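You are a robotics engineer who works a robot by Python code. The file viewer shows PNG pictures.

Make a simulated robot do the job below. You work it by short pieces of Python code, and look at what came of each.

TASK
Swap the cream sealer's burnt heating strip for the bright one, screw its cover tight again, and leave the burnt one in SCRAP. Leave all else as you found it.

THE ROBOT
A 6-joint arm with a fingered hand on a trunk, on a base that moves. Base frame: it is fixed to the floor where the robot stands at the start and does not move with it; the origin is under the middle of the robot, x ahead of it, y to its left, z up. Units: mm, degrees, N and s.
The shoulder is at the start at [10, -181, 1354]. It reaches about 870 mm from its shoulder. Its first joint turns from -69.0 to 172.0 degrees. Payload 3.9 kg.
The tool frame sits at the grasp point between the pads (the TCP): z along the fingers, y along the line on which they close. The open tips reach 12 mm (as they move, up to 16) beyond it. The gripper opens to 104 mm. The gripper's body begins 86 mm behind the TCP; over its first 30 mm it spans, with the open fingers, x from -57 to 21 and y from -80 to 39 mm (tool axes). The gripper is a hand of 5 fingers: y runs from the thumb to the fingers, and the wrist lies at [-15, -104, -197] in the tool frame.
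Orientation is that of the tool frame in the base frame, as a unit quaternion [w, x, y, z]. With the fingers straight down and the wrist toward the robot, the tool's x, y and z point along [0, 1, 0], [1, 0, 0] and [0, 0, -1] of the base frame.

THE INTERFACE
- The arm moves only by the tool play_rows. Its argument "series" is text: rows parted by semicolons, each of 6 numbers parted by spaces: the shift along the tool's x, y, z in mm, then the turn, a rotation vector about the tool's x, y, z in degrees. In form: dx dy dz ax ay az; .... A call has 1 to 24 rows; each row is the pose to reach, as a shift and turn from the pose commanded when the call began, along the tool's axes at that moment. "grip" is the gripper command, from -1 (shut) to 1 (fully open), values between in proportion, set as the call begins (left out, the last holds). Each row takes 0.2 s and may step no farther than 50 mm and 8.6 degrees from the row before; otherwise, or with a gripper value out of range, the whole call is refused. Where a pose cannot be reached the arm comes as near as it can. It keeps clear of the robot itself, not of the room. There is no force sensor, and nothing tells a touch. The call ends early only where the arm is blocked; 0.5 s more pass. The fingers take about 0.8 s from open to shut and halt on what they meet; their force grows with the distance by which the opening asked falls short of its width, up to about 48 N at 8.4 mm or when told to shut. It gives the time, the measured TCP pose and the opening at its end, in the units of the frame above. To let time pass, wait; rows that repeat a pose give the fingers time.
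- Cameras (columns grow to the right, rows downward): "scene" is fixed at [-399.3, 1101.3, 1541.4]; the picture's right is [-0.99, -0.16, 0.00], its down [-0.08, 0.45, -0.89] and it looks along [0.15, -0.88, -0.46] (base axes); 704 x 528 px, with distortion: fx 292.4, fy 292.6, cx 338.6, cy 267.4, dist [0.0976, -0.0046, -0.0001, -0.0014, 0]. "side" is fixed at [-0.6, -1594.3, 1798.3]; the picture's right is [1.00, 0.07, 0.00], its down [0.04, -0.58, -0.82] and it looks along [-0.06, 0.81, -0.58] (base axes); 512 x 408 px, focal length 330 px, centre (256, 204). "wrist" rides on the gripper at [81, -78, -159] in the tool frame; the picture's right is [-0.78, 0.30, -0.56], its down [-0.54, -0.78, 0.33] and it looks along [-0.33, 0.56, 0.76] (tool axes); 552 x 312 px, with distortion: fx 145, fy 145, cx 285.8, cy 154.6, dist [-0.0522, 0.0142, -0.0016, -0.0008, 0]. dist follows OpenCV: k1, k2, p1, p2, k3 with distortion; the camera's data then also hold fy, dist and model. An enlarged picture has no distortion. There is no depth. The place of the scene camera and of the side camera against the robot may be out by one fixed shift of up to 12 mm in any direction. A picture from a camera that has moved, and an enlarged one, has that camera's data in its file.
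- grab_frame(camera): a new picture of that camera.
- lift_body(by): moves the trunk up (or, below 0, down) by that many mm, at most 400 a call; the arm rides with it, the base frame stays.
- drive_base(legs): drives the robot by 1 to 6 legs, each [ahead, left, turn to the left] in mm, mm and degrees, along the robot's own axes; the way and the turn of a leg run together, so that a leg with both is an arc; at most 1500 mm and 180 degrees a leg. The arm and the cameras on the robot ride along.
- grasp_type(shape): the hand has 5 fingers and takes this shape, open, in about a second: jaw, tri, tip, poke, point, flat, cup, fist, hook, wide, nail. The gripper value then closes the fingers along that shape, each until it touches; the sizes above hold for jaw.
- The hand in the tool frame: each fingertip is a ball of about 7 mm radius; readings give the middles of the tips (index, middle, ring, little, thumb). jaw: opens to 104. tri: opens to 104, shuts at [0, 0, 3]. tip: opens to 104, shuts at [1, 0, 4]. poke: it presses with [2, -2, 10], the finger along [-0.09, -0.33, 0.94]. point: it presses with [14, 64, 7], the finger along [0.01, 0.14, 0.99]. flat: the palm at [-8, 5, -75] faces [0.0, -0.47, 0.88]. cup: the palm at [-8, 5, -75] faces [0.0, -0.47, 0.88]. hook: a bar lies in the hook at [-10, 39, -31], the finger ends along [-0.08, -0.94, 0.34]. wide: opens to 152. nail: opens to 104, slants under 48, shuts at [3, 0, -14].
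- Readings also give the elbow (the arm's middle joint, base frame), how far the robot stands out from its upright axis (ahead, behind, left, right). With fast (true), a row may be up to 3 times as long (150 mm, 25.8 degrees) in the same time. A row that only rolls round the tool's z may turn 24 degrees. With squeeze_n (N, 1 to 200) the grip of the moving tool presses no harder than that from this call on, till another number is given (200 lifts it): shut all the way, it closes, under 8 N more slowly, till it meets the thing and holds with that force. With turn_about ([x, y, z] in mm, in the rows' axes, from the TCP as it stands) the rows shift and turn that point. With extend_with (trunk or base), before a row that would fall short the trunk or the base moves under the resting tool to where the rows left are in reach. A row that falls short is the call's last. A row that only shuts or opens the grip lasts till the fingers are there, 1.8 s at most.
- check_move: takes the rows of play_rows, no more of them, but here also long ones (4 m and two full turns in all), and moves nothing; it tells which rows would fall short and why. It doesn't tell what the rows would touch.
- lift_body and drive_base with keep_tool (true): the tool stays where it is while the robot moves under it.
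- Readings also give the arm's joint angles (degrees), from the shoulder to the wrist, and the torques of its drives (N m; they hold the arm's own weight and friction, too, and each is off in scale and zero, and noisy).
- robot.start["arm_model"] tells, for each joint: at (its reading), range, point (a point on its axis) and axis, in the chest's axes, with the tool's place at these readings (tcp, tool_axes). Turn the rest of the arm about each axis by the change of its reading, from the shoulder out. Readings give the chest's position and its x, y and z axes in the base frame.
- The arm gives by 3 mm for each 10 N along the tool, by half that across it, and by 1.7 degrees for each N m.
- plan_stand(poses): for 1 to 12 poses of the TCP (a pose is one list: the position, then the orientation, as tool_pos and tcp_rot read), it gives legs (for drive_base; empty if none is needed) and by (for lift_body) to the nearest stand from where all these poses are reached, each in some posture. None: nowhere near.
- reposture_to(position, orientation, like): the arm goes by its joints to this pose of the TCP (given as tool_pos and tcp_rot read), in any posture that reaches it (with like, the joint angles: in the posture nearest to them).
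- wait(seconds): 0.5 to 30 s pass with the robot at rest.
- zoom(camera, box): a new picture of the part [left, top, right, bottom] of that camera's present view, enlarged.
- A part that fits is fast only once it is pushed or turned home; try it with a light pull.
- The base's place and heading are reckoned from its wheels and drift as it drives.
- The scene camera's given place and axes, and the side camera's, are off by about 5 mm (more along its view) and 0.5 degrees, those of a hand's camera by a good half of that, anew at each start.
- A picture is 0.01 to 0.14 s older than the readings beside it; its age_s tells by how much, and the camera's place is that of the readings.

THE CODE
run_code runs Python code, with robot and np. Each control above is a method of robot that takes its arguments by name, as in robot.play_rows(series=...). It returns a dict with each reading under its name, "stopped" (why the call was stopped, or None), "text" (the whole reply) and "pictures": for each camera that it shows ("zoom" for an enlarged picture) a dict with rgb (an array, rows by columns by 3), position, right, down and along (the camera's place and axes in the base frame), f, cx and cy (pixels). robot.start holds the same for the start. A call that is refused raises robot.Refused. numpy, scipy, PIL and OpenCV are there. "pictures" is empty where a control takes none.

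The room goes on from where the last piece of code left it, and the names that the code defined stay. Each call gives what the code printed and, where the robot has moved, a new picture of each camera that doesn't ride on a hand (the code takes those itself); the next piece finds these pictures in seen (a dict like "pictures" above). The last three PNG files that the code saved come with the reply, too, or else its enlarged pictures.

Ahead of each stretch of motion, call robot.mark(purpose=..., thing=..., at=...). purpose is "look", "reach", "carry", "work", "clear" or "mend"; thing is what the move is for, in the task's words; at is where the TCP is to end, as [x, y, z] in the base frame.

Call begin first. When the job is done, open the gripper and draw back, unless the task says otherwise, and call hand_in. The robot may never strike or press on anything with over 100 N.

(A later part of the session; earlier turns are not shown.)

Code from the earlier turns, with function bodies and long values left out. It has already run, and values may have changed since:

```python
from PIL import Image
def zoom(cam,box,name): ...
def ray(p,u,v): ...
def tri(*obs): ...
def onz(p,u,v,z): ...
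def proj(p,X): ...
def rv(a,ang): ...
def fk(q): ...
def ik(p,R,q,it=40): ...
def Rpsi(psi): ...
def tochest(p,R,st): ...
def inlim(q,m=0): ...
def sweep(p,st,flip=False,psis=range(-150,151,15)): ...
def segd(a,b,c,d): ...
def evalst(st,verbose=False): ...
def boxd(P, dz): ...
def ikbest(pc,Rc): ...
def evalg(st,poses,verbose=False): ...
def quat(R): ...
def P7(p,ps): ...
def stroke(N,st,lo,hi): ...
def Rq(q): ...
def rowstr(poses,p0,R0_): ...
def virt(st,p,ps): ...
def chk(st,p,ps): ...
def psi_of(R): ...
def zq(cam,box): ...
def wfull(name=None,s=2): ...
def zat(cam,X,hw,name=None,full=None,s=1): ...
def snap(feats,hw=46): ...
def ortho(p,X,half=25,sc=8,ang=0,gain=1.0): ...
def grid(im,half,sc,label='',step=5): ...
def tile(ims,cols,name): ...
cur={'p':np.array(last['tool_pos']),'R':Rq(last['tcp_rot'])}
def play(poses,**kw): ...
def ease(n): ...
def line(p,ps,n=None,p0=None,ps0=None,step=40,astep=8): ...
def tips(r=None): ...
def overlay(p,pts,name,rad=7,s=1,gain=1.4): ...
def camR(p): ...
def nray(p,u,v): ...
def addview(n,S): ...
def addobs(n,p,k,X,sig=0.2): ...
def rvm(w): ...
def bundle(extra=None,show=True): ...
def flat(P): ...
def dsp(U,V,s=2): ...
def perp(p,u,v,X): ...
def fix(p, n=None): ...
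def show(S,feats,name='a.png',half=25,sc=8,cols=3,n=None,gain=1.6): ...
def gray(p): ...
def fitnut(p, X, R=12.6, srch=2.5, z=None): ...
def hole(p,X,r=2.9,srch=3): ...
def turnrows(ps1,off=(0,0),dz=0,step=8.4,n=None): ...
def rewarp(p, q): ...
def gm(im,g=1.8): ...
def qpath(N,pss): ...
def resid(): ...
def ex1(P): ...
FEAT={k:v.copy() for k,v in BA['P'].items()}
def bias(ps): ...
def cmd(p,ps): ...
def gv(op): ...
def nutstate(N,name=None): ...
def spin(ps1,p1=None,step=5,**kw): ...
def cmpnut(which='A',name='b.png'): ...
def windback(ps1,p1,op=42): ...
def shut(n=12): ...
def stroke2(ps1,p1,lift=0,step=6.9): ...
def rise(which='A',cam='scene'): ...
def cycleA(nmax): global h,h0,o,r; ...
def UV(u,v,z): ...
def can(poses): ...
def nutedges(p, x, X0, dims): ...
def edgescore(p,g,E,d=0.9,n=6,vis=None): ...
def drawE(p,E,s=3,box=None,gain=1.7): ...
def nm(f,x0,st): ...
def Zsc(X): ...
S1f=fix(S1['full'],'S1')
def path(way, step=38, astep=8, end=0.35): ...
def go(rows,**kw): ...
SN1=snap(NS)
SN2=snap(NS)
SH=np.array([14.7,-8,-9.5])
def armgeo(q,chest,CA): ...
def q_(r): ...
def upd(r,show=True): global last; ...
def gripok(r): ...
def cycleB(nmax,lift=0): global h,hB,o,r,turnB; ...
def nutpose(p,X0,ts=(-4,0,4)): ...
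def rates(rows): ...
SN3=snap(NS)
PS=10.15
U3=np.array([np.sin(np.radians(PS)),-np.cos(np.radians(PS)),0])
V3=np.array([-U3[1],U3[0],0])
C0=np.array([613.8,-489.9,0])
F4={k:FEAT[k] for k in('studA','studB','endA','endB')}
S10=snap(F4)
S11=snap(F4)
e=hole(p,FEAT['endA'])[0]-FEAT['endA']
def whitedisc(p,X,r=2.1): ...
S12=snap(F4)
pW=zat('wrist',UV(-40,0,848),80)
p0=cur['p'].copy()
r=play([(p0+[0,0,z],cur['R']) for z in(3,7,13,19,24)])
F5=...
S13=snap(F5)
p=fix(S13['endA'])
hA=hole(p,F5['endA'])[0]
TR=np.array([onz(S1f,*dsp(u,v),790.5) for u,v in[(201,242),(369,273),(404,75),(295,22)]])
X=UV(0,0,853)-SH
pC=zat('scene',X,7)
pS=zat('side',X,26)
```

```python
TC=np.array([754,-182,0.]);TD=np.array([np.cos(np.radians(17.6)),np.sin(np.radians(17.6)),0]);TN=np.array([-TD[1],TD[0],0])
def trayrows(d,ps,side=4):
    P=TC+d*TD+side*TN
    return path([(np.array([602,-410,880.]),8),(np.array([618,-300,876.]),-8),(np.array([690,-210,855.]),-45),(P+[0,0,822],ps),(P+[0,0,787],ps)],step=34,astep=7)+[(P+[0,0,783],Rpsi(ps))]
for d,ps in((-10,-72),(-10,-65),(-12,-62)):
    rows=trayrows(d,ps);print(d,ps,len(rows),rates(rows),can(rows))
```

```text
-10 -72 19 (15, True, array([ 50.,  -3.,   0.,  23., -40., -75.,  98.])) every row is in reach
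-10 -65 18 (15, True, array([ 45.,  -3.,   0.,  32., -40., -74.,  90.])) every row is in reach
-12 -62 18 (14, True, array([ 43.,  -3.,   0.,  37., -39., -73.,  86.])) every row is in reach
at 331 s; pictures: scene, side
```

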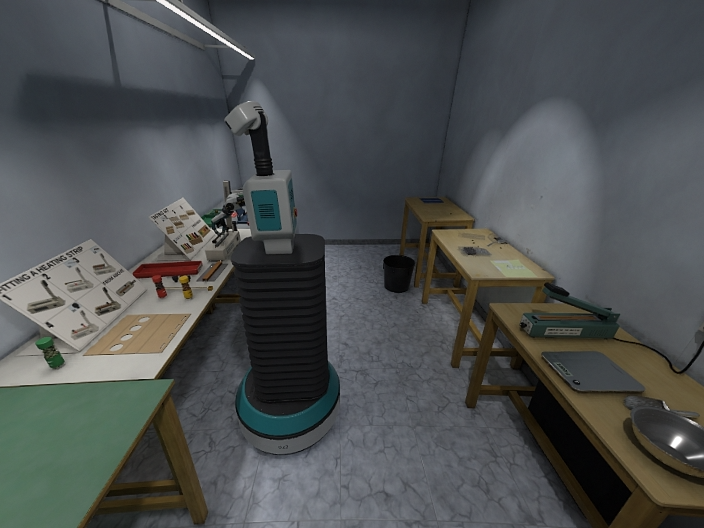

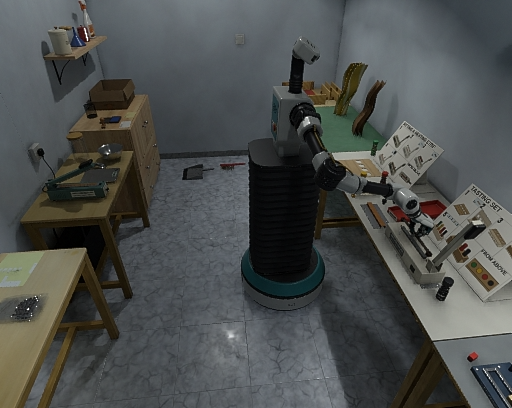

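```python
PT_=TC-8*TD+4*TN
robot.mark(purpose='carry',thing='burnt heating strip, into SCRAP',at=(PT_+[0,0,780]).tolist())
rows=path([(np.array([602,-410,880.]),8),(np.array([618,-300,876.]),-8),(np.array([690,-210,855.]),-45),(PT_+[0,0,826],-66),(PT_+[0,0,812],-66)],step=30,astep=6.5)
r=go(rows);print(r['fingertips'])
w=wfull('a.png')
X=PT_+[0,0,790]-SH;pC=zat('scene',X,40);pS=zat('side',X,40);tile([gm(pC['rgb'],1.3),gm(pS['rgb'],1.3)],2,'b.png')
```

```text
t 335.4  pos [745.1, -181.7, 812.8] psi -66.1 open 8.3 tq [19.12, -0.86, -0.65, 8.77, -1.61, 0.16, -0.12]
[[7.7, 10.4, 3.8], [-7.8, 11.9, 3.3], [-25.3, -5.0, -66.3], [-36.6, -5.9, -69.5], [0.1, -11.8, 2.4]]
at 335 s; pictures: scene, side, a.png, b.png
```

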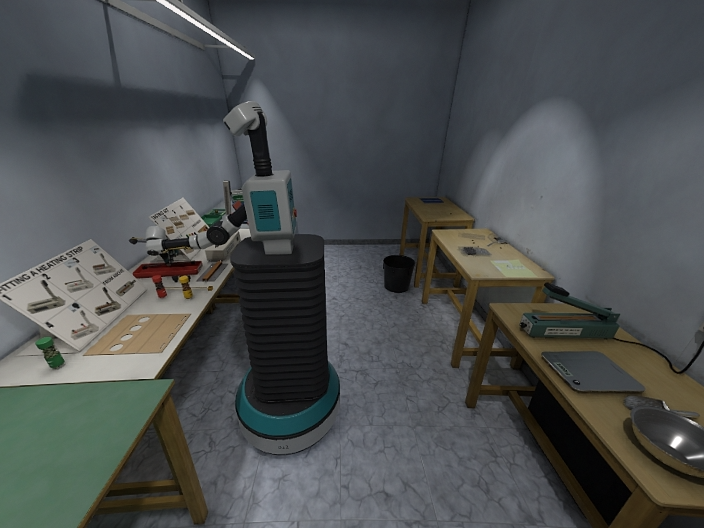

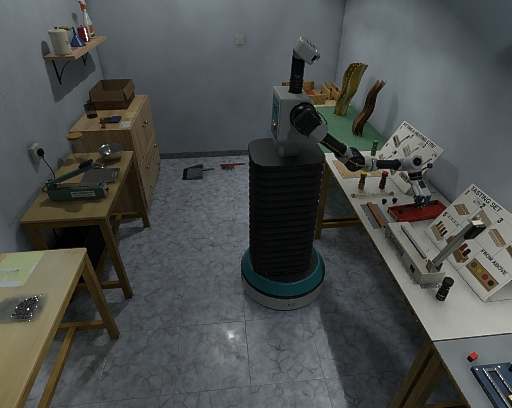

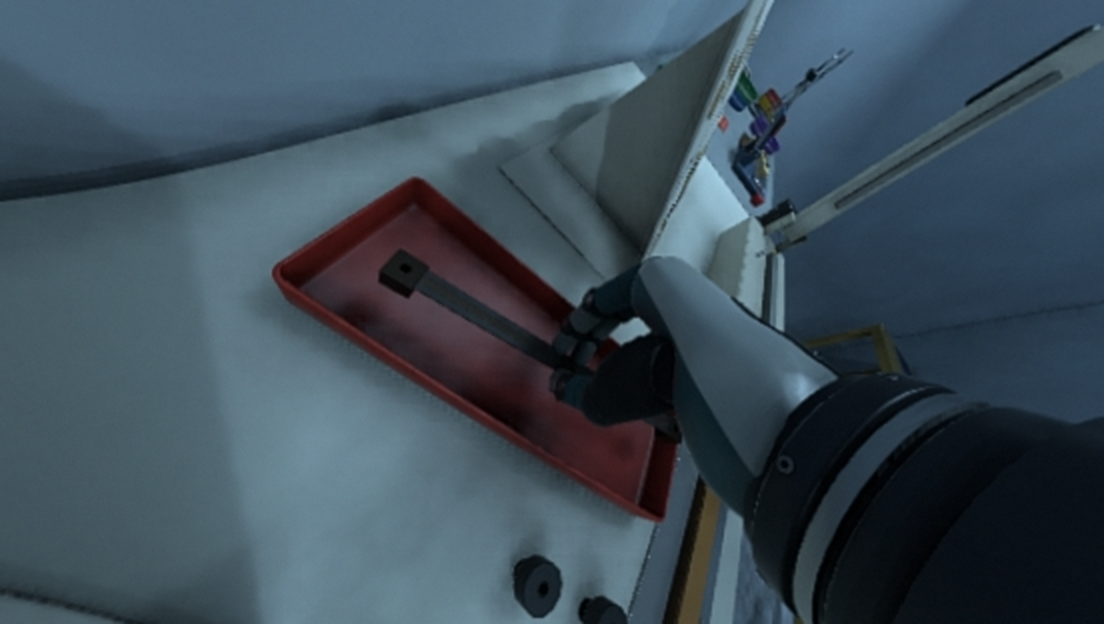

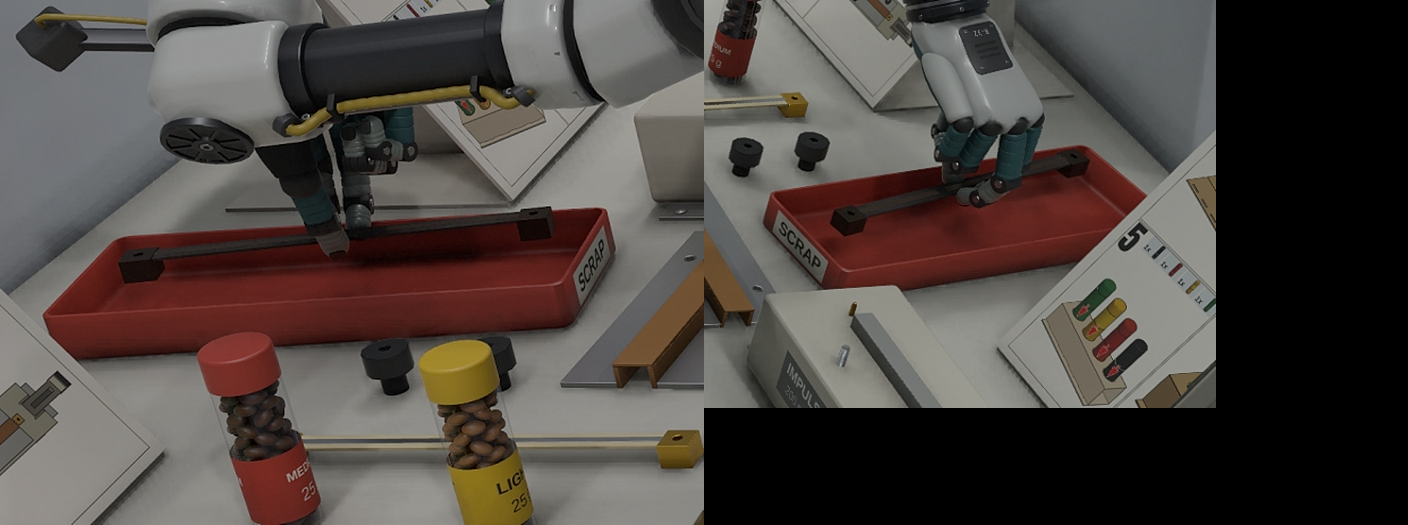

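```python
eB=tri((pC,535,211),(pS,147,211))[0];eA=tri((pC,140,254),(pS,372,155))[0]
c1=tri((pC,573,279),(pS,69,192))[0];c2=tri((pC,607,209),(pS,131,272))[0];c3=tri((pC,44,314),(pS,381,146))[0]
print(eB,eA,c1,c2,c3)
for e in(eB,eA):print('along from near rim',(e-c1)@TD,'across from +y rim',(c1-e)@TN)
print('length',(c3-c1)@TD,'width',(c1-c2)@TN)
ok=(eB-c1)@TD>20 and (c3-eA)@TD>20
if ok:
    rows=[(PT_+[0,0,z],Rpsi(-66)) for z in(805,795,787,782,779.5)];r=go(rows);print(r['fingertips'])
    pC=zat('scene',X,40);pS=zat('side',X,30);tile([gm(pC['rgb'],1.3),gm(pS['rgb'],1.5)],2,'b.png')
    pW=zat('wrist',cur['p']+[45,20,-5],90);Image.fromarray(gm(pW['rgb'],1.8)).resize((1104,630),Image.LANCZOS).save('c.png')
```

```text
[ 627.82 -219.38  821.33] [ 832.08 -127.7   820.55] [ 580.97 -174.31  802.45] [ 610.29 -267.17  799.24] [863.78 -81.   800.07]
along from near rim 31.033255163081087 across from +y rim 57.13174793605166
along from near rim 253.45133093592077 across from +y rim 31.506750847552617
length 297.7874483848864 width 97.37881630998345
t 337.3  pos [745.0, -182.3, 779.4] psi -66.0 open 8.4 tq [17.98, -0.01, -0.36, 7.65, -1.25, -0.11, -0.26]
[[7.7, 10.4, 3.8], [-7.8, 11.9, 3.3], [-25.3, -5.0, -66.3], [-36.6, -5.9, -69.5], [0.1, -11.8, 2.4]]
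at 337 s; pictures: scene, side, b.png, c.png
```

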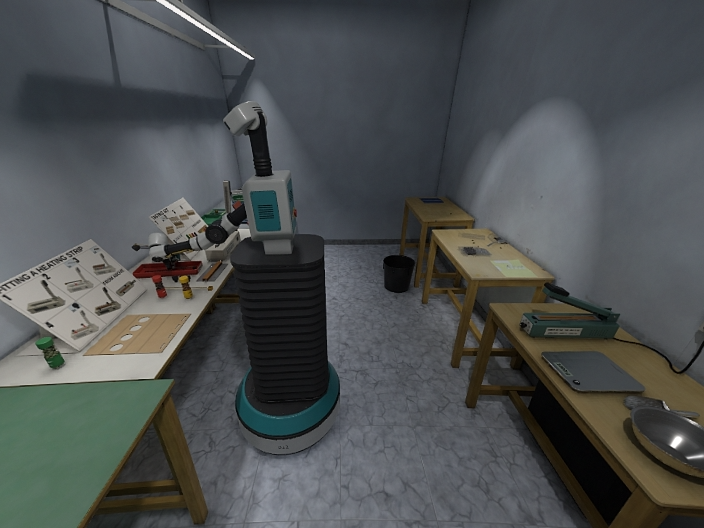

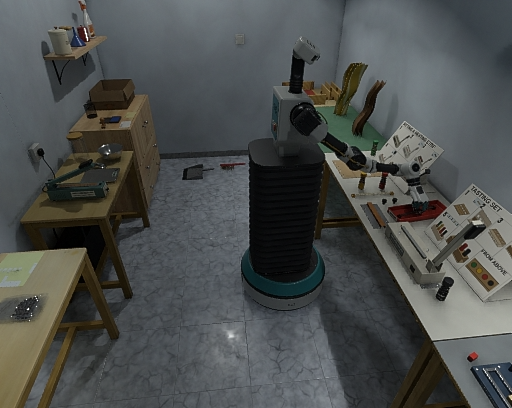

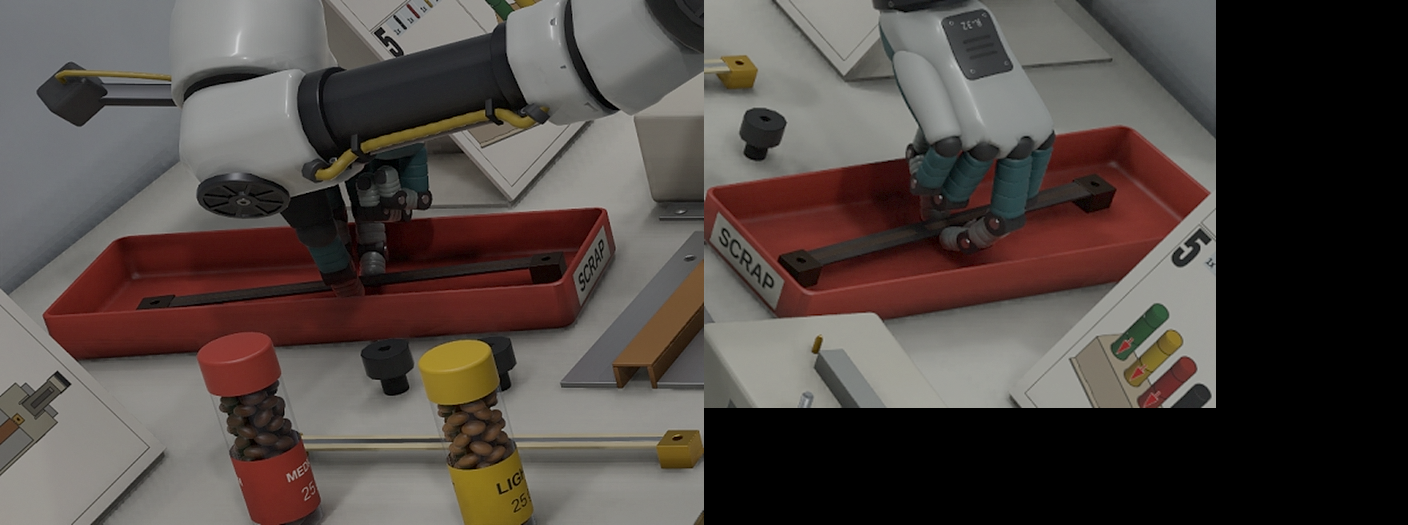

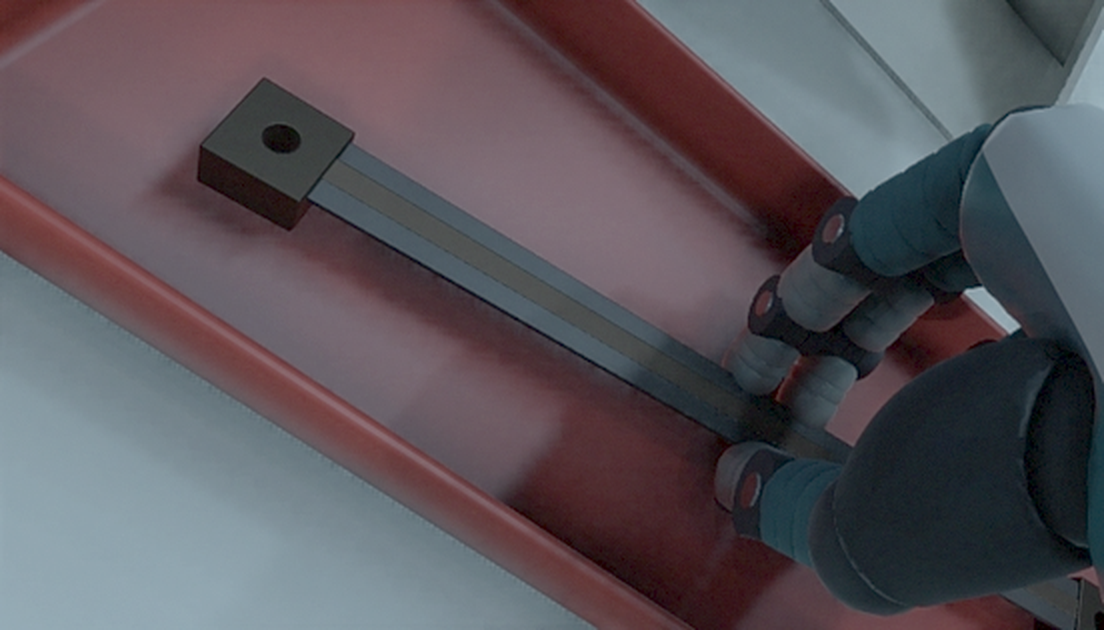

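```python
print(tri((pC,547,257),(pS,97,256))[0],tri((pC,158,299),(pS,391,184))[0])
r=play([(cur['p']-[0,0,1.3],cur['R']),(cur['p']-[0,0,2.2],cur['R'])])
robot.mark(purpose='clear',thing='burnt heating strip',at=(cur['p']+[0,0,45]).tolist())
r=play([(cur['p'].copy(),cur['R'])],grip=gv(24))
pC=zat('scene',X,40);pS=zat('side',X,30);tile([gm(pC['rgb'],1.3),gm(pS['rgb'],1.5)],2,'b.png')
print(r['fingertips'])
NC=np.array([553.8,-26,0.]);PN=100.05
rowsA=path([(cur['p']+[0,0,40],-65),(np.array([715,-195,850.]),-45),(np.array([640,-200,862.]),10),(np.array([585,-140,855.]),65),(np.array([560,-60,832.]),95),(NC+[0,0,805],PN)],step=40,astep=8.4)
print(len(rowsA),rates(rowsA),can(rowsA[:24]),can([rowsA[8],rowsA[16],rowsA[-1],(NC+[0,0,776],Rpsi(PN))]))
```

```text
[ 627.52 -219.12  789.34] [ 830.43 -129.12  788.25]
t 338.4  pos [745.8, -183.3, 776.1] psi -66.0 open 6.7 tq [20.36, -0.36, -0.57, 8.15, -1.59, -0.02, -0.18]
t 339.7  pos [745.9, -183.2, 776.2] psi -66.0 open 23.2 tq [19.34, -0.43, -0.53, 8.16, -1.53, -0.04, -0.18]
[[8.1, 19.2, 3.8], [-9.3, 18.7, 4.4], [-25.2, -7.6, -56.1], [-36.3, -7.9, -61.3], [-0.4, -20.4, 2.7]]
24 (13, True, array([  21.,   -3.,    0.,   91.,   36., -106.,  -75.])) every row is in reach every row is in reach
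at 340 s; pictures: scene, side, b.png
```

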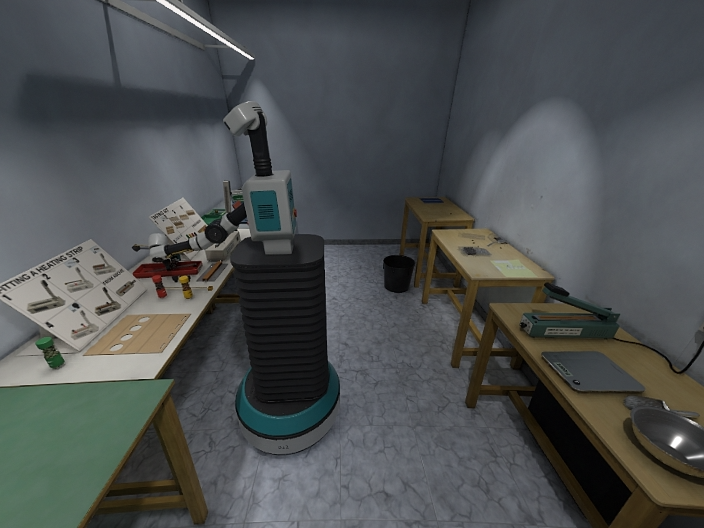

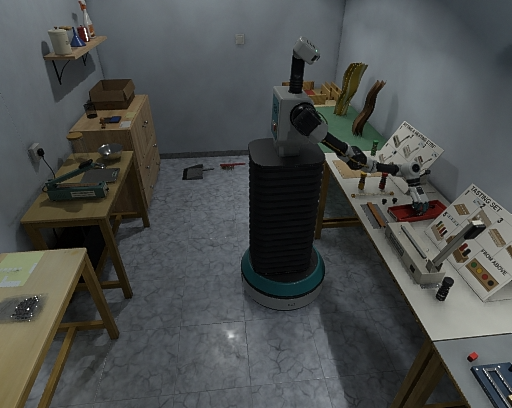

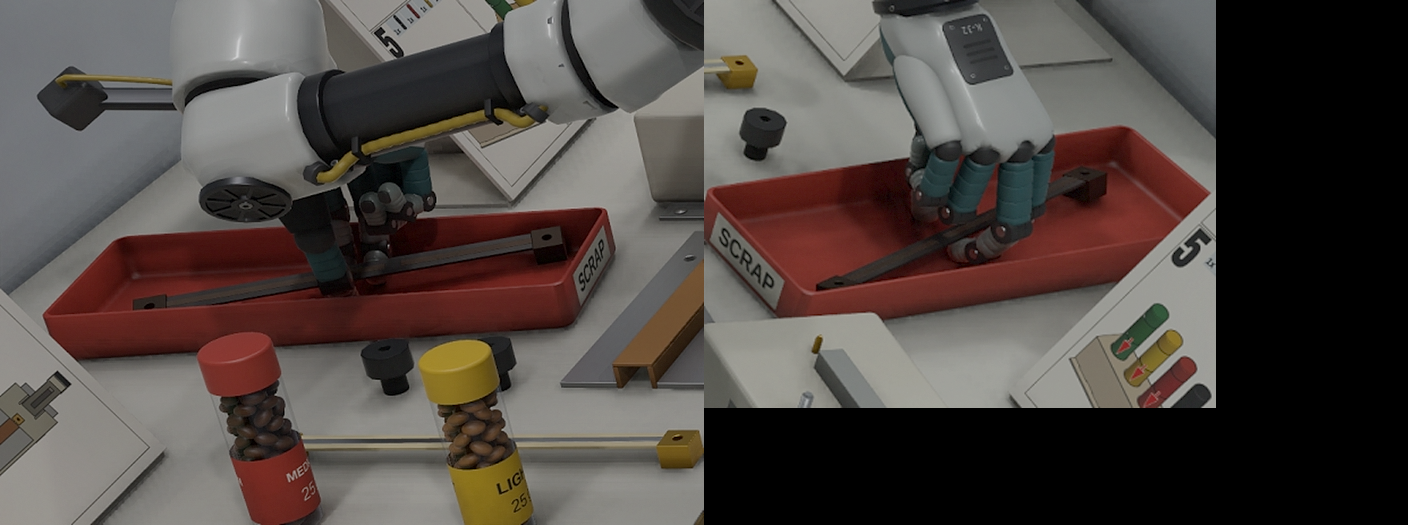

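```python
pW=zat('wrist',cur['p']+[20,8,-5],110);Image.fromarray(gm(pW['rgb'],2.0)).resize((1104,630),Image.LANCZOS).save('a.png')
pW2=zat('wrist',cur['p']+[0,0,-3],40);Image.fromarray(gm(pW2['rgb'],2.2)).resize((1104,630),Image.LANCZOS).save('c.png')
print(tri((pC,547,237),(pS,134,282))[0],tri((pC,152,305),(pS,381,175))[0])
X2=cur['p']-SH;pC2=zat('scene',X2,14);pS2=zat('side',X2,14);tile([gm(pC2['rgb'],2),gm(pS2['rgb'],2)],2,'b.png')
```

```text
[ 642.4  -243.43  789.87] [ 827.37 -120.52  788.83]
at 340 s; pictures: a.png, c.png, b.png
```

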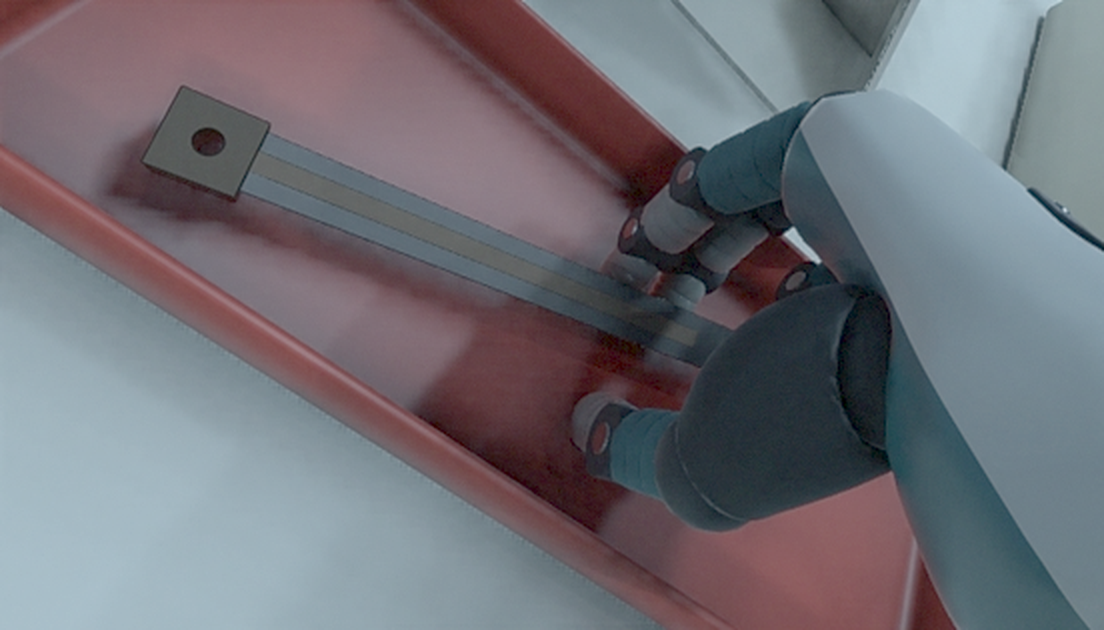

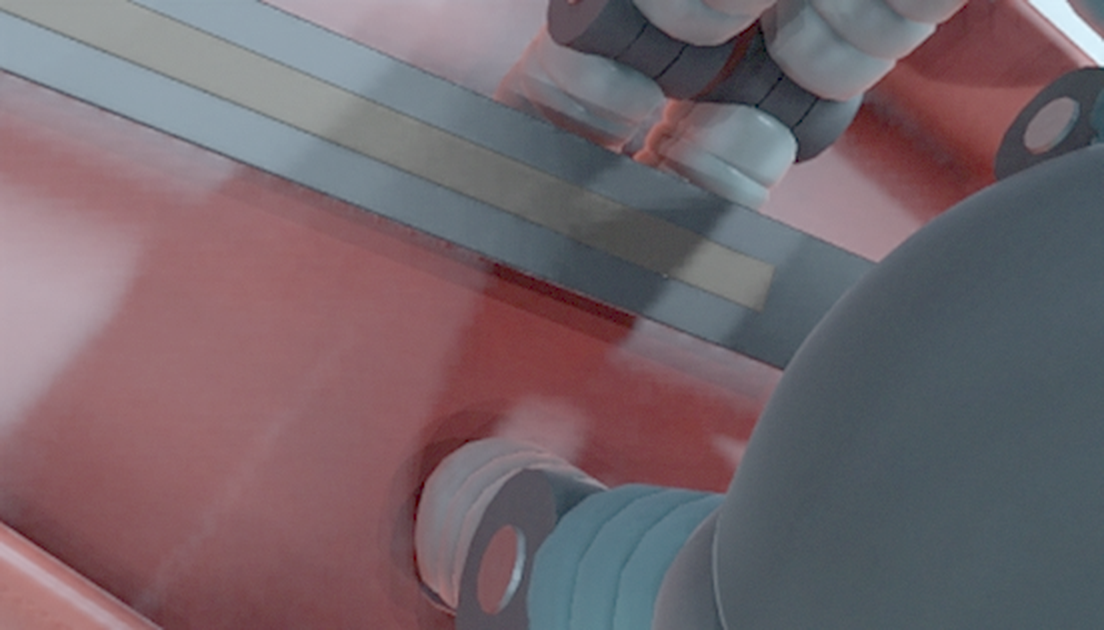

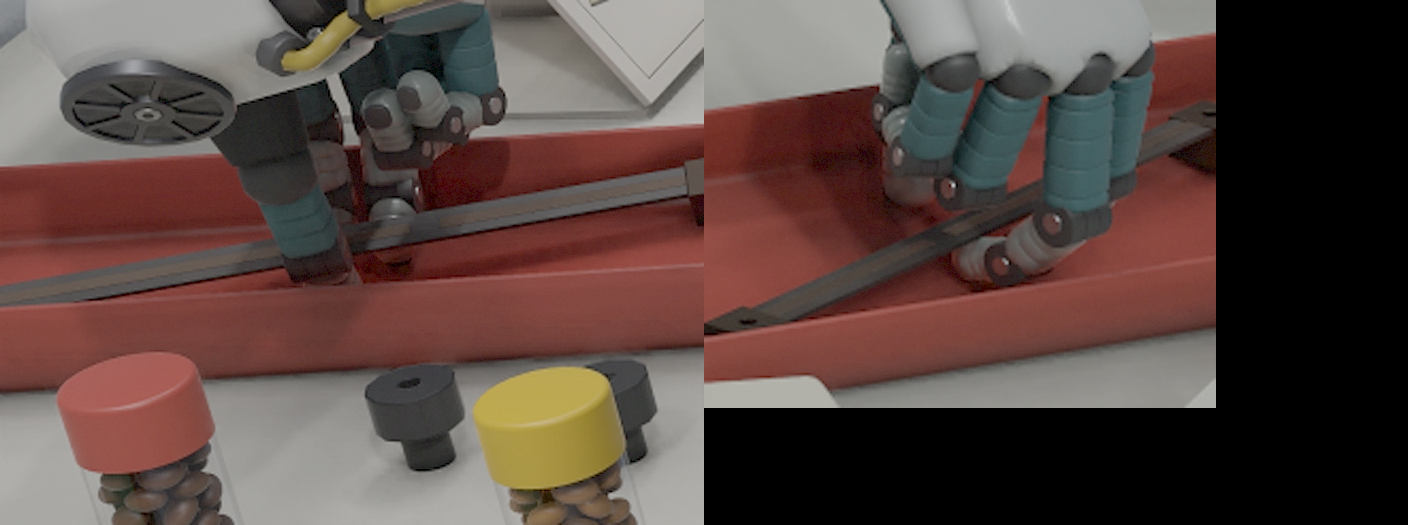

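```python
robot.mark(purpose='clear',thing='burnt heating strip: draw the fingertips from under its edge',at=(cur['p']+[3,-6,28]).tolist())
p0=cur['p'].copy();Y=cur['R'][:,1]
r=play([(p0+y*Y+[0,0,z],cur['R']) for y,z in((2.5,0.7),(5,2.5),(7,6),(8,11),(8,19),(8,28))])
pC=zat('scene',X,40);pS=zat('side',X,30);tile([gm(pC['rgb'],1.3),gm(pS['rgb'],1.5)],2,'b.png')
pW=zat('wrist',cur['p']+[20,8,-25],130);Image.fromarray(gm(pW['rgb'],2.0)).resize((1104,630),Image.LANCZOS).save('a.png')
```

```text
t 341.5  pos [747.7, -189.1, 803.7] psi -66.0 open 23.4 tq [19.04, -0.76, -0.52, 8.1, -1.61, 0.04, -0.23]
at 341 s; pictures: scene, side, b.png, a.png
```

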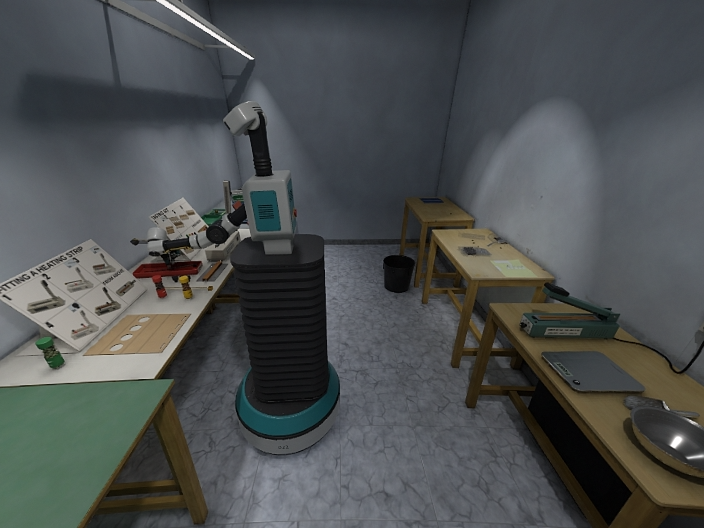

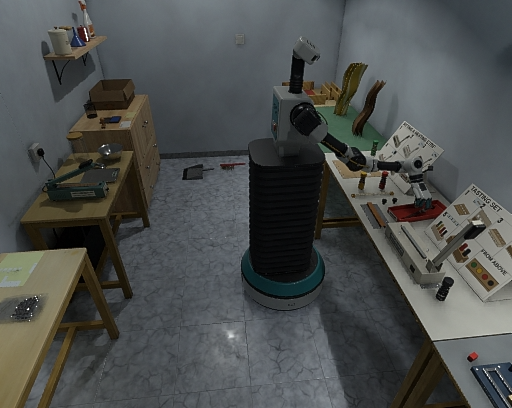

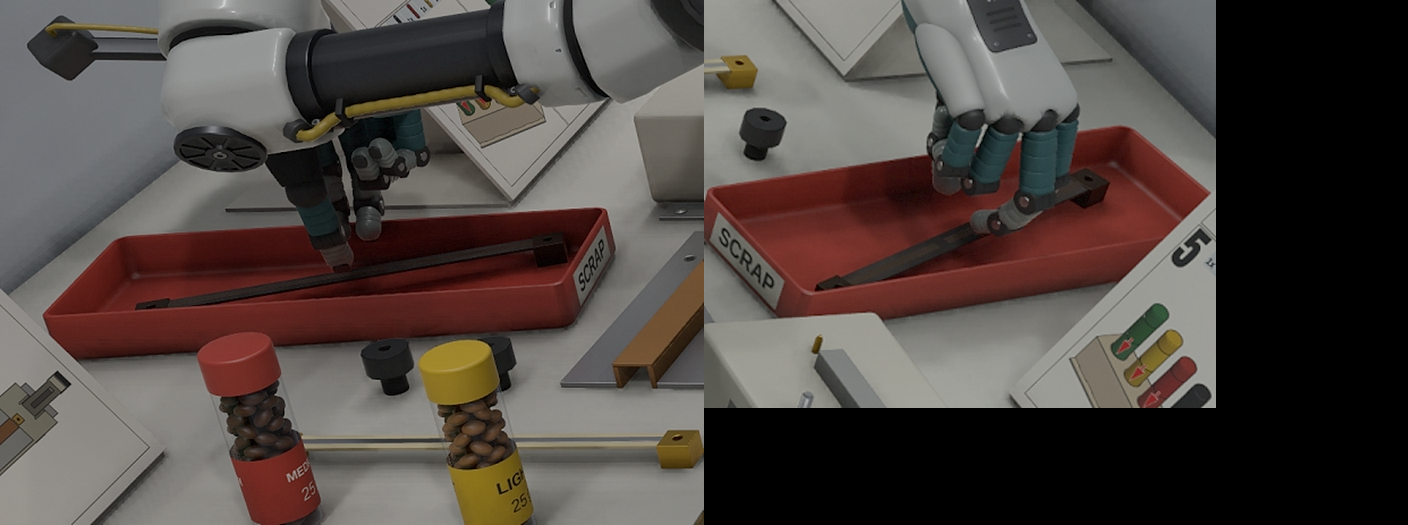

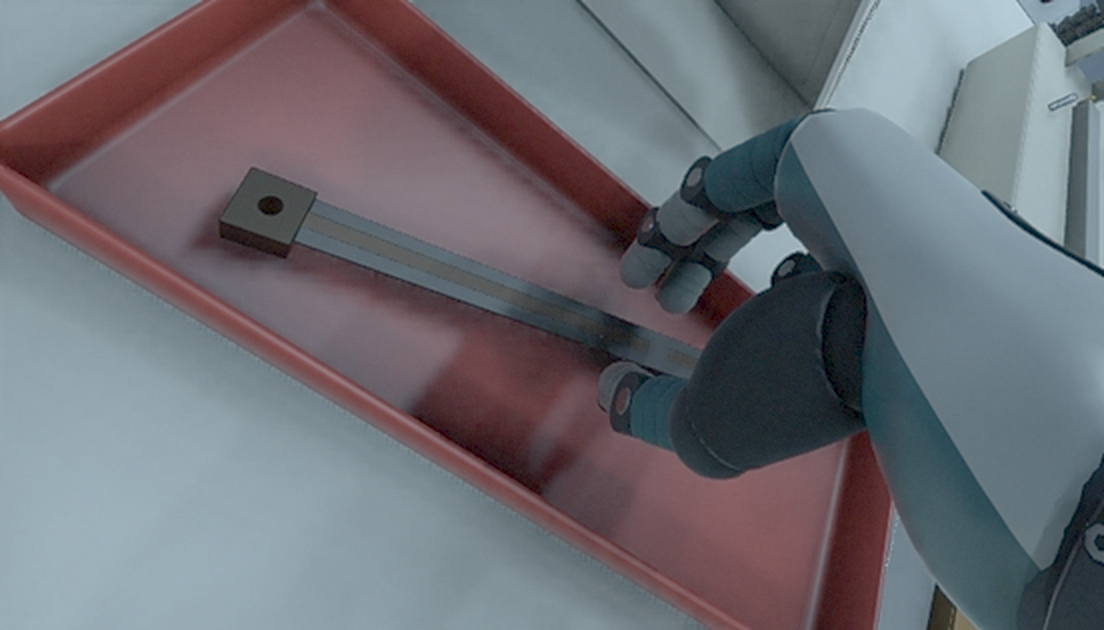

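```python
robot.mark(purpose='reach',thing='bright heating strip',at=(NC+[0,0,777]).tolist())
rows=path([(np.array([722,-195,845.]),-48),(np.array([640,-200,860.]),10),(np.array([585,-140,852.]),65),(np.array([560,-60,828.]),95),(NC+[0,0,800],PN)],step=40,astep=8.4)
print(len(rows));r=go(rows,grip=gv(27));print(r['fingertips'])
NS={'n1':np.array([444.3,-45.3,774.7]),'n2':np.array([663.4,-6.5,774.7]),'mid':NC+[-20,-3.5,774]}
SN4=snap(NS);show(SN4,NS,half=22,sc=9)
for k in('n1','n2'):print(k,hole(fix(SN4[k]),NS[k]),[hole(fix(S[k]),NS[k])[0] for S in(SN1,SN2,SN3)])
print(fix(SN4['full'])['tp'],cur['p'])
X=NC+[0,20,830]-SH;pC=zat('scene',X,34);pS=zat('side',X,34);tile([gm(pC['rgb'],1.3),gm(pS['rgb'],1.3)],2,'b.png')
Image.fromarray(SN4['full']['rgb']).resize((1104,624),Image.LANCZOS).save('c.png')
```

```text
23
t 346.5  pos [551.6, -26.9, 798.6] psi 100.2 open 26.2 tq [13.42, -1.36, -0.51, 8.26, -0.14, 0.23, -0.12]
[[8.3, 20.0, 4.3], [-9.0, 21.5, 4.4], [-25.2, -7.6, -56.1], [-36.2, -7.8, -62.3], [0.2, -21.4, 3.4]]
n1 (array([444.18, -44.86, 774.7 ]), np.float64(2.97), np.float64(2.68)) [array([443.84, -44.68, 774.7 ]), array([443.17, -44.79, 774.7 ]), array([445.07, -45.24, 774.7 ])]
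n2 (array([664.04,  -5.3 , 774.7 ]), np.float64(2.71), np.float64(1.9)) [array([665.25,  -5.44, 774.7 ]), array([664.1 ,  -5.65, 774.7 ]), array([663.78,  -6.23, 774.7 ])]
[551.5  -26.84 798.85] [553.8 -26.  800. ]
at 346 s; pictures: scene, side, a.png, b.png, c.png
```

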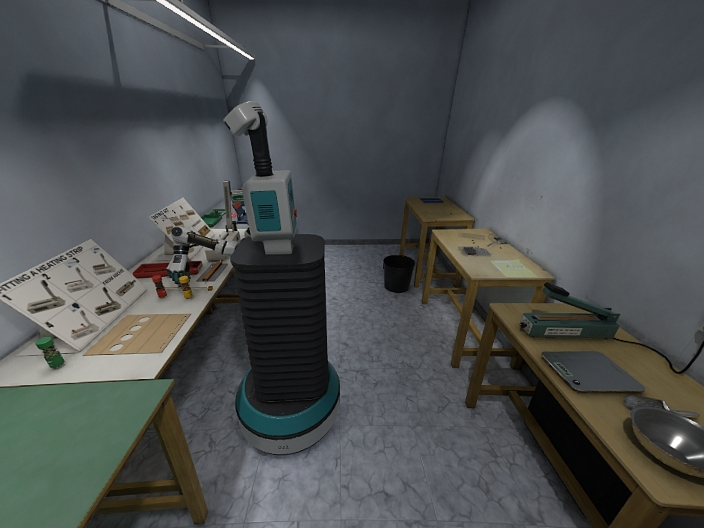

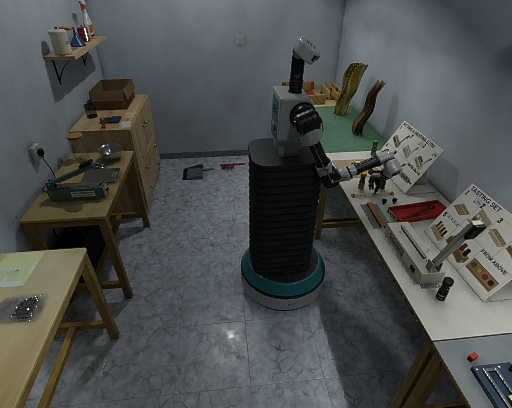

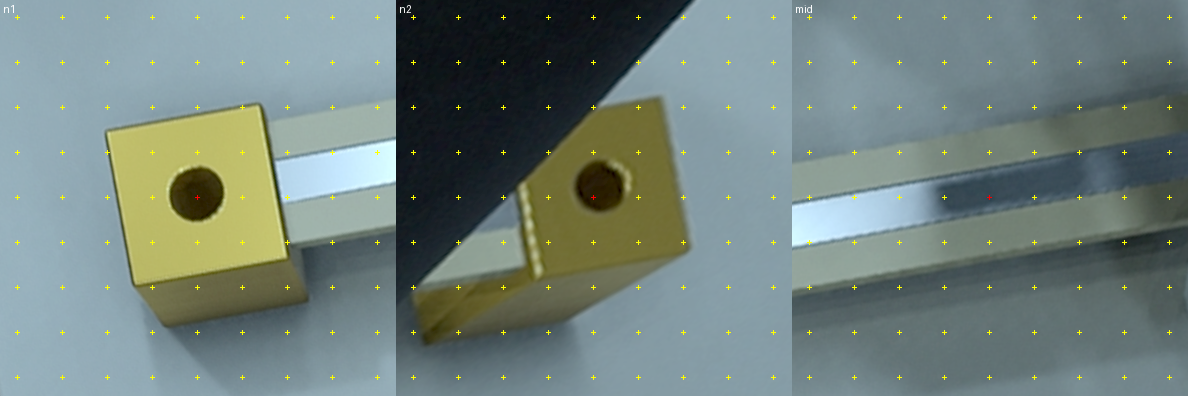

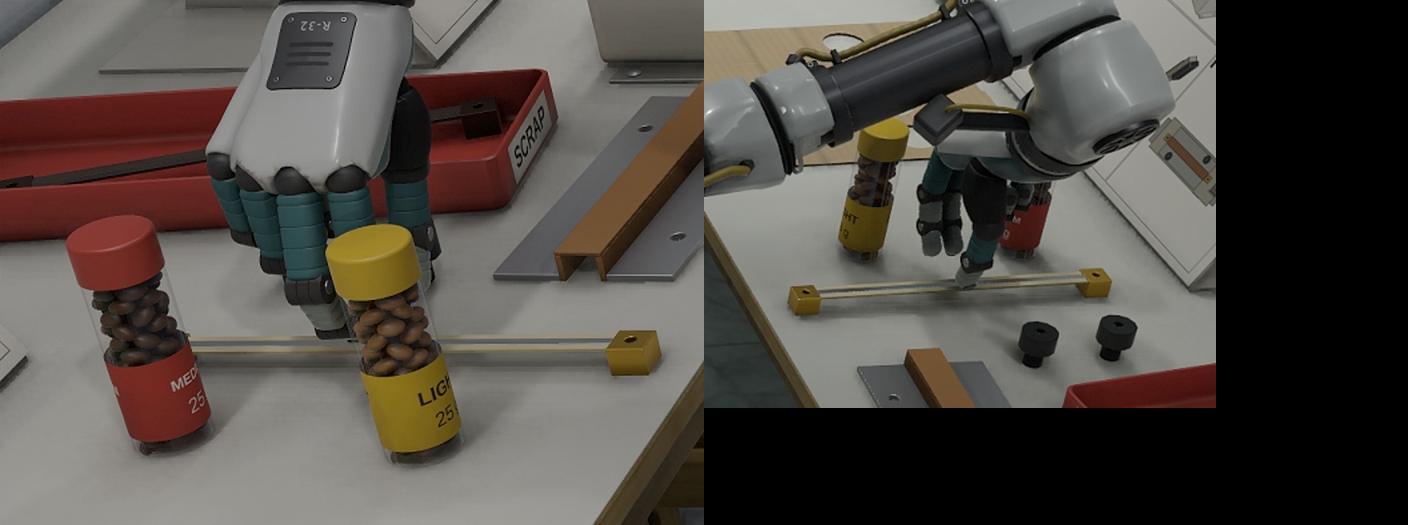

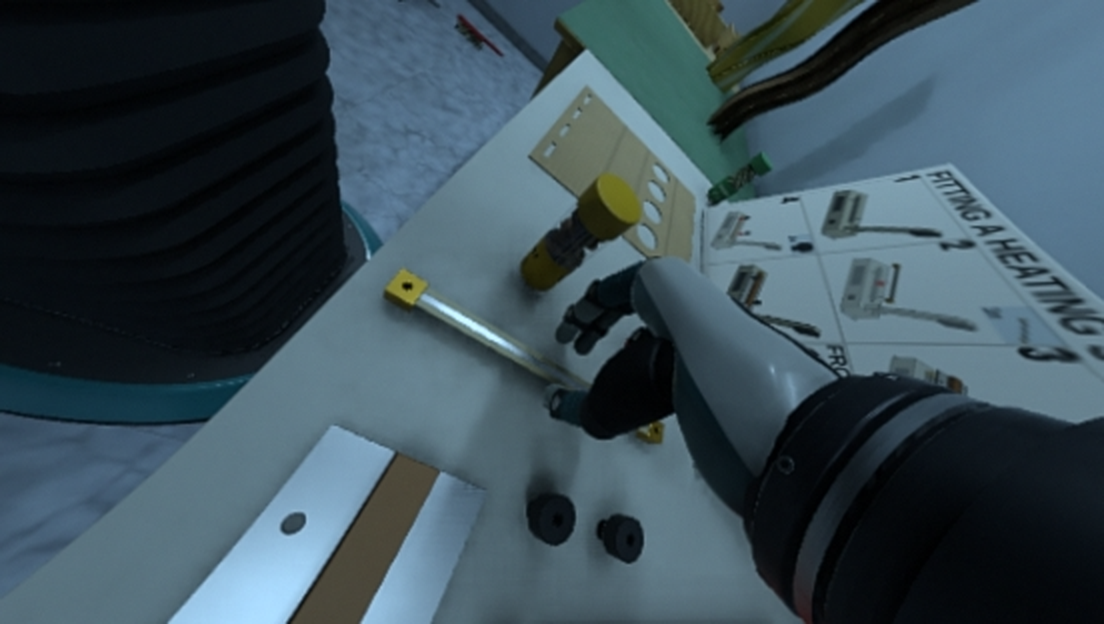

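```python
PN=100.15
r=play([(np.array([555.6,-24.7,z]),Rpsi(PN-0.1)) for z in(793,784,778.6)])
def strip_in_hand(S,k1,k2,X1,X2,L=223.2):
    p1,p2=fix(S[k1]),fix(S[k2]);a=hole(p1,X1);b=hole(p2,X2,r=2.75);o=p1['position']
    s=L/np.linalg.norm(a[0]-b[0]);A=o+s*(a[0]-o);B=o+s*(b[0]-o);tA,tB=p1['tR'].T@(A-p1['tp']),p1['tR'].T@(B-p1['tp'])
    print('holes',a,b,'\n level fit',A,B,'\n in tool',tA,tB,'mid',(tA+tB)/2,'yaw %.2f'%np.degrees(np.arctan2(tA[1]-tB[1],tA[0]-tB[0])),'tp',p1['tp']);return tA,tB
SN5=snap(NS);show(SN5,NS,half=22,sc=9);tA,tB=strip_in_hand(SN5,'n1','n2',NS['n1'],NS['n2'])
X=NC+[0,0,790]-SH;pS=zat('side',X,14);pC=zat('scene',X+[0,20,30],24);tile([gm(pC['rgb'],1.3),gm(pS['rgb'],1.3)],2,'b.png')
```

```text
t 347.9  pos [558.0, -25.1, 779.2] psi 100.1 open 26.2 tq [14.73, -1.71, -0.68, 7.64, -0.22, 0.21, -0.16]
holes (array([445.16, -44.28, 774.7 ]), np.float64(3.0), np.float64(2.68)) (array([665.91,  -4.84, 774.7 ]), np.float64(2.68), np.float64(1.9)) 
 level fit [445.37 -44.6  775.46] [665.09  -5.35 775.46] 
 in tool [113.42   0.28   4.18] [-109.78    0.66    3.53] mid [1.82 0.47 3.86] yaw -0.10 tp [557.12 -25.12 779.31]
at 348 s; pictures: scene, side, a.png, b.png
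```

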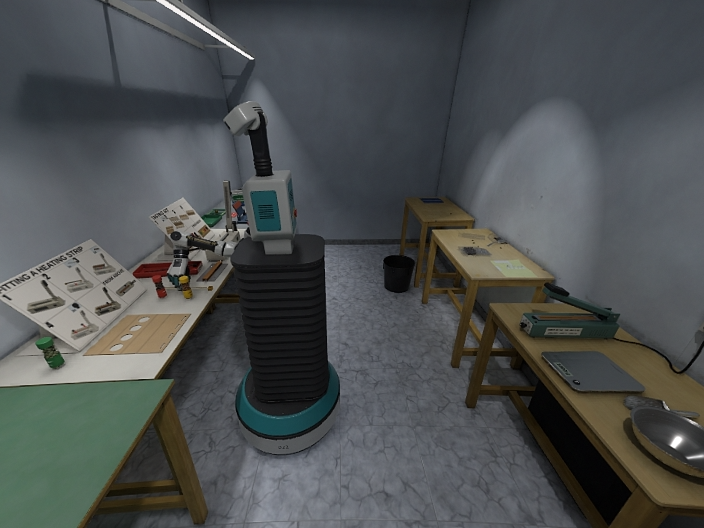

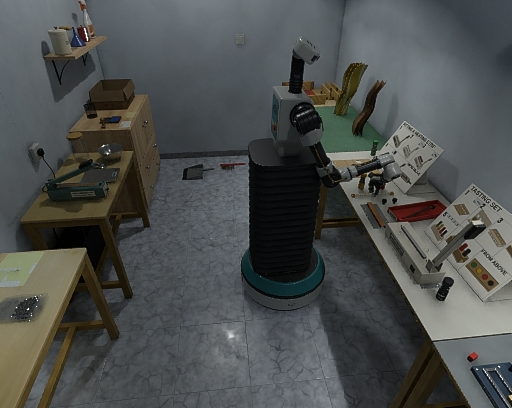

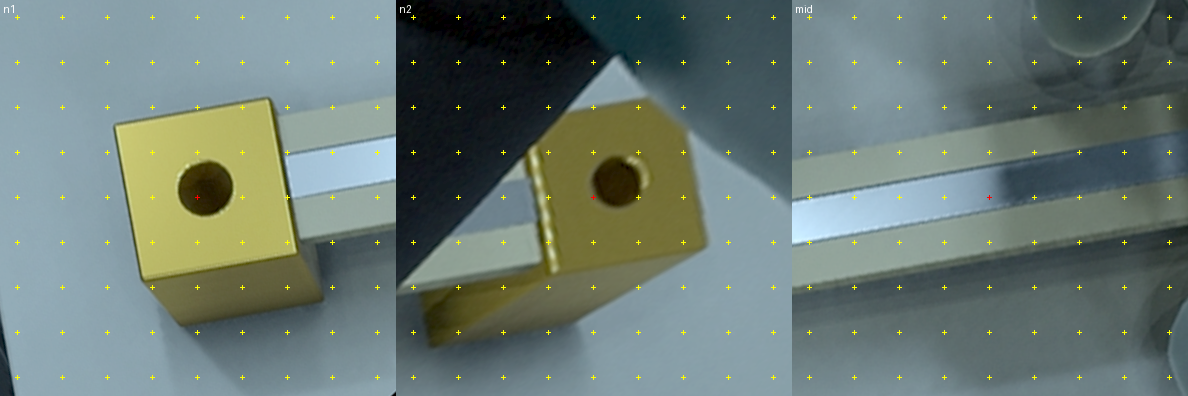

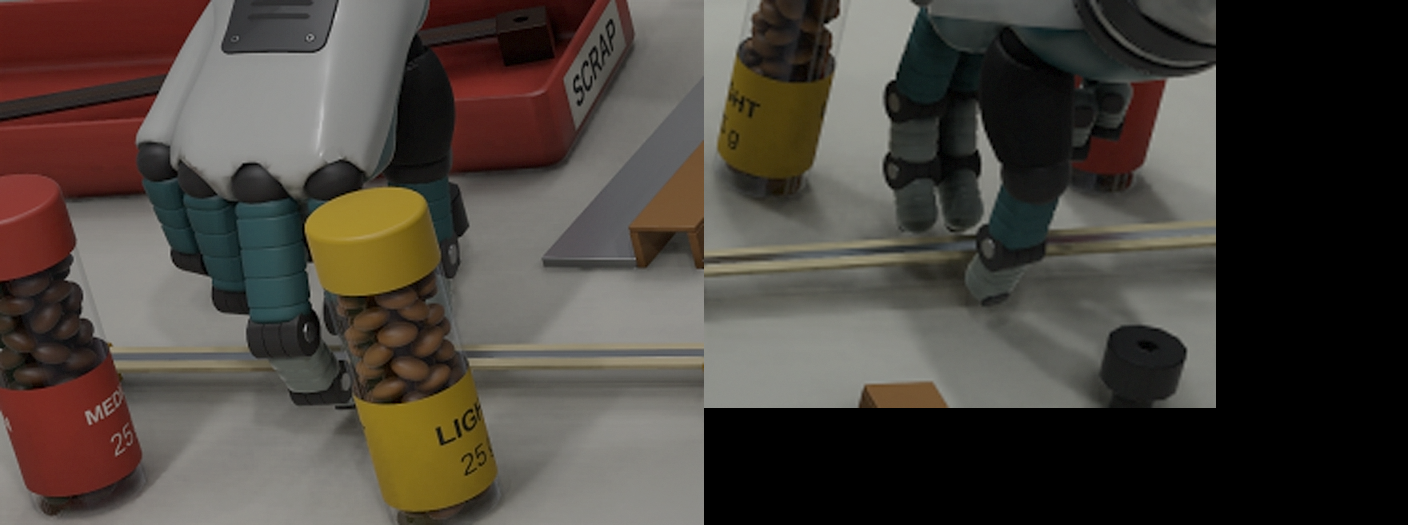

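```python
r=play([(cur['p']+[-1.0,0.1,-1.1],cur['R'])])
SN6=snap(NS);tA,tB=strip_in_hand(SN6,'n1','n2',NS['n1'],NS['n2'])
if 1.5<(tA+tB)[2]/2<3.7:
    r=shut(12);SN7=snap(NS);tA,tB=strip_in_hand(SN7,'n1','n2',NS['n1'],NS['n2'])
    robot.mark(purpose='carry',thing='bright heating strip',at=UV(0,0,866).tolist())
    p0=cur['p'].copy();r=play([(p0+[0,0,z],cur['R']) for z in(2,6,12,18)]);print(r['fingertips'])
    N2={k:v+[0,0,18] for k,v in NS.items()};SN8=snap(N2);tA,tB=strip_in_hand(SN8,'n1','n2',N2['n1'],N2['n2']);show(SN8,N2,half=22,sc=9)
    pS=zat('side',X+[0,0,10],26);pC=zat('scene',X+[0,0,10],34);tile([gm(pC['rgb'],1.3),gm(pS['rgb'],1.3)],2,'b.png')
```

```text
t 348.4  pos [556.5, -25.5, 776.9] psi 100.1 open 26.2 tq [13.58, -1.86, -0.77, 8.65, -0.15, 0.26, -0.22]
holes (array([445.69, -44.65, 774.7 ]), np.float64(2.98), np.float64(2.68)) (array([665.31,  -5.33, 774.7 ]), np.float64(2.68), np.float64(1.93)) 
 level fit [445.67 -44.63 774.64] [665.38  -5.28 774.64] 
 in tool [112.5   -0.01   2.43] [-110.7     0.34    1.87] mid [0.9  0.17 2.15] yaw -0.09 tp [556.44 -24.96 776.79]
t 350.0  pos [556.6, -25.6, 776.9] psi 100.1 open 9.0 tq [13.7, -1.5, -0.39, 7.93, -0.17, 0.16, -0.23]
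   tips [[8.4, 12.5, 3.8], [-8.0, 11.9, 4.2], [0.3, -12.3, 2.8]]
holes (array([445.46, -43.94, 774.7 ]), np.float64(2.97), np.float64(2.7)) (array([665.65,  -5.06, 774.7 ]), np.float64(2.67), np.float64(1.88)) 
 level fit [445.54 -44.06 774.98] [665.34  -5.25 774.98] 
 in tool [112.58   0.68   2.12] [-110.62    0.51    1.57] mid [0.98 0.59 1.85] yaw 0.04 tp [556.51 -25.07 776.83]
t 351.3  pos [558.2, -25.6, 796.0] psi 100.1 open 8.1 tq [14.64, -0.84, -0.47, 8.07, -0.06, 0.12, -0.17]
[[9.5, 10.7, 4.2], [-8.0, 11.9, 4.2], [-26.0, -5.6, -64.5], [-36.9, -5.5, -69.9], [0.3, -12.3, 2.8]]
holes (array([447.05, -48.33, 792.7 ]), np.float64(2.98), np.float64(2.75)) (array([665.49,  -8.34, 792.7 ]), np.float64(2.5), np.float64(0.54)) 
 level fit [446.83 -47.98 791.88] [666.38  -7.8  791.88] 
 in tool [112.62  -2.78   4.53] [-110.58   -1.67    3.83] mid [ 1.02 -2.23  4.18] yaw -0.29 tp [557.23 -25.52 796.05]
at 351 s; pictures: scene, side, a.png, b.png
```

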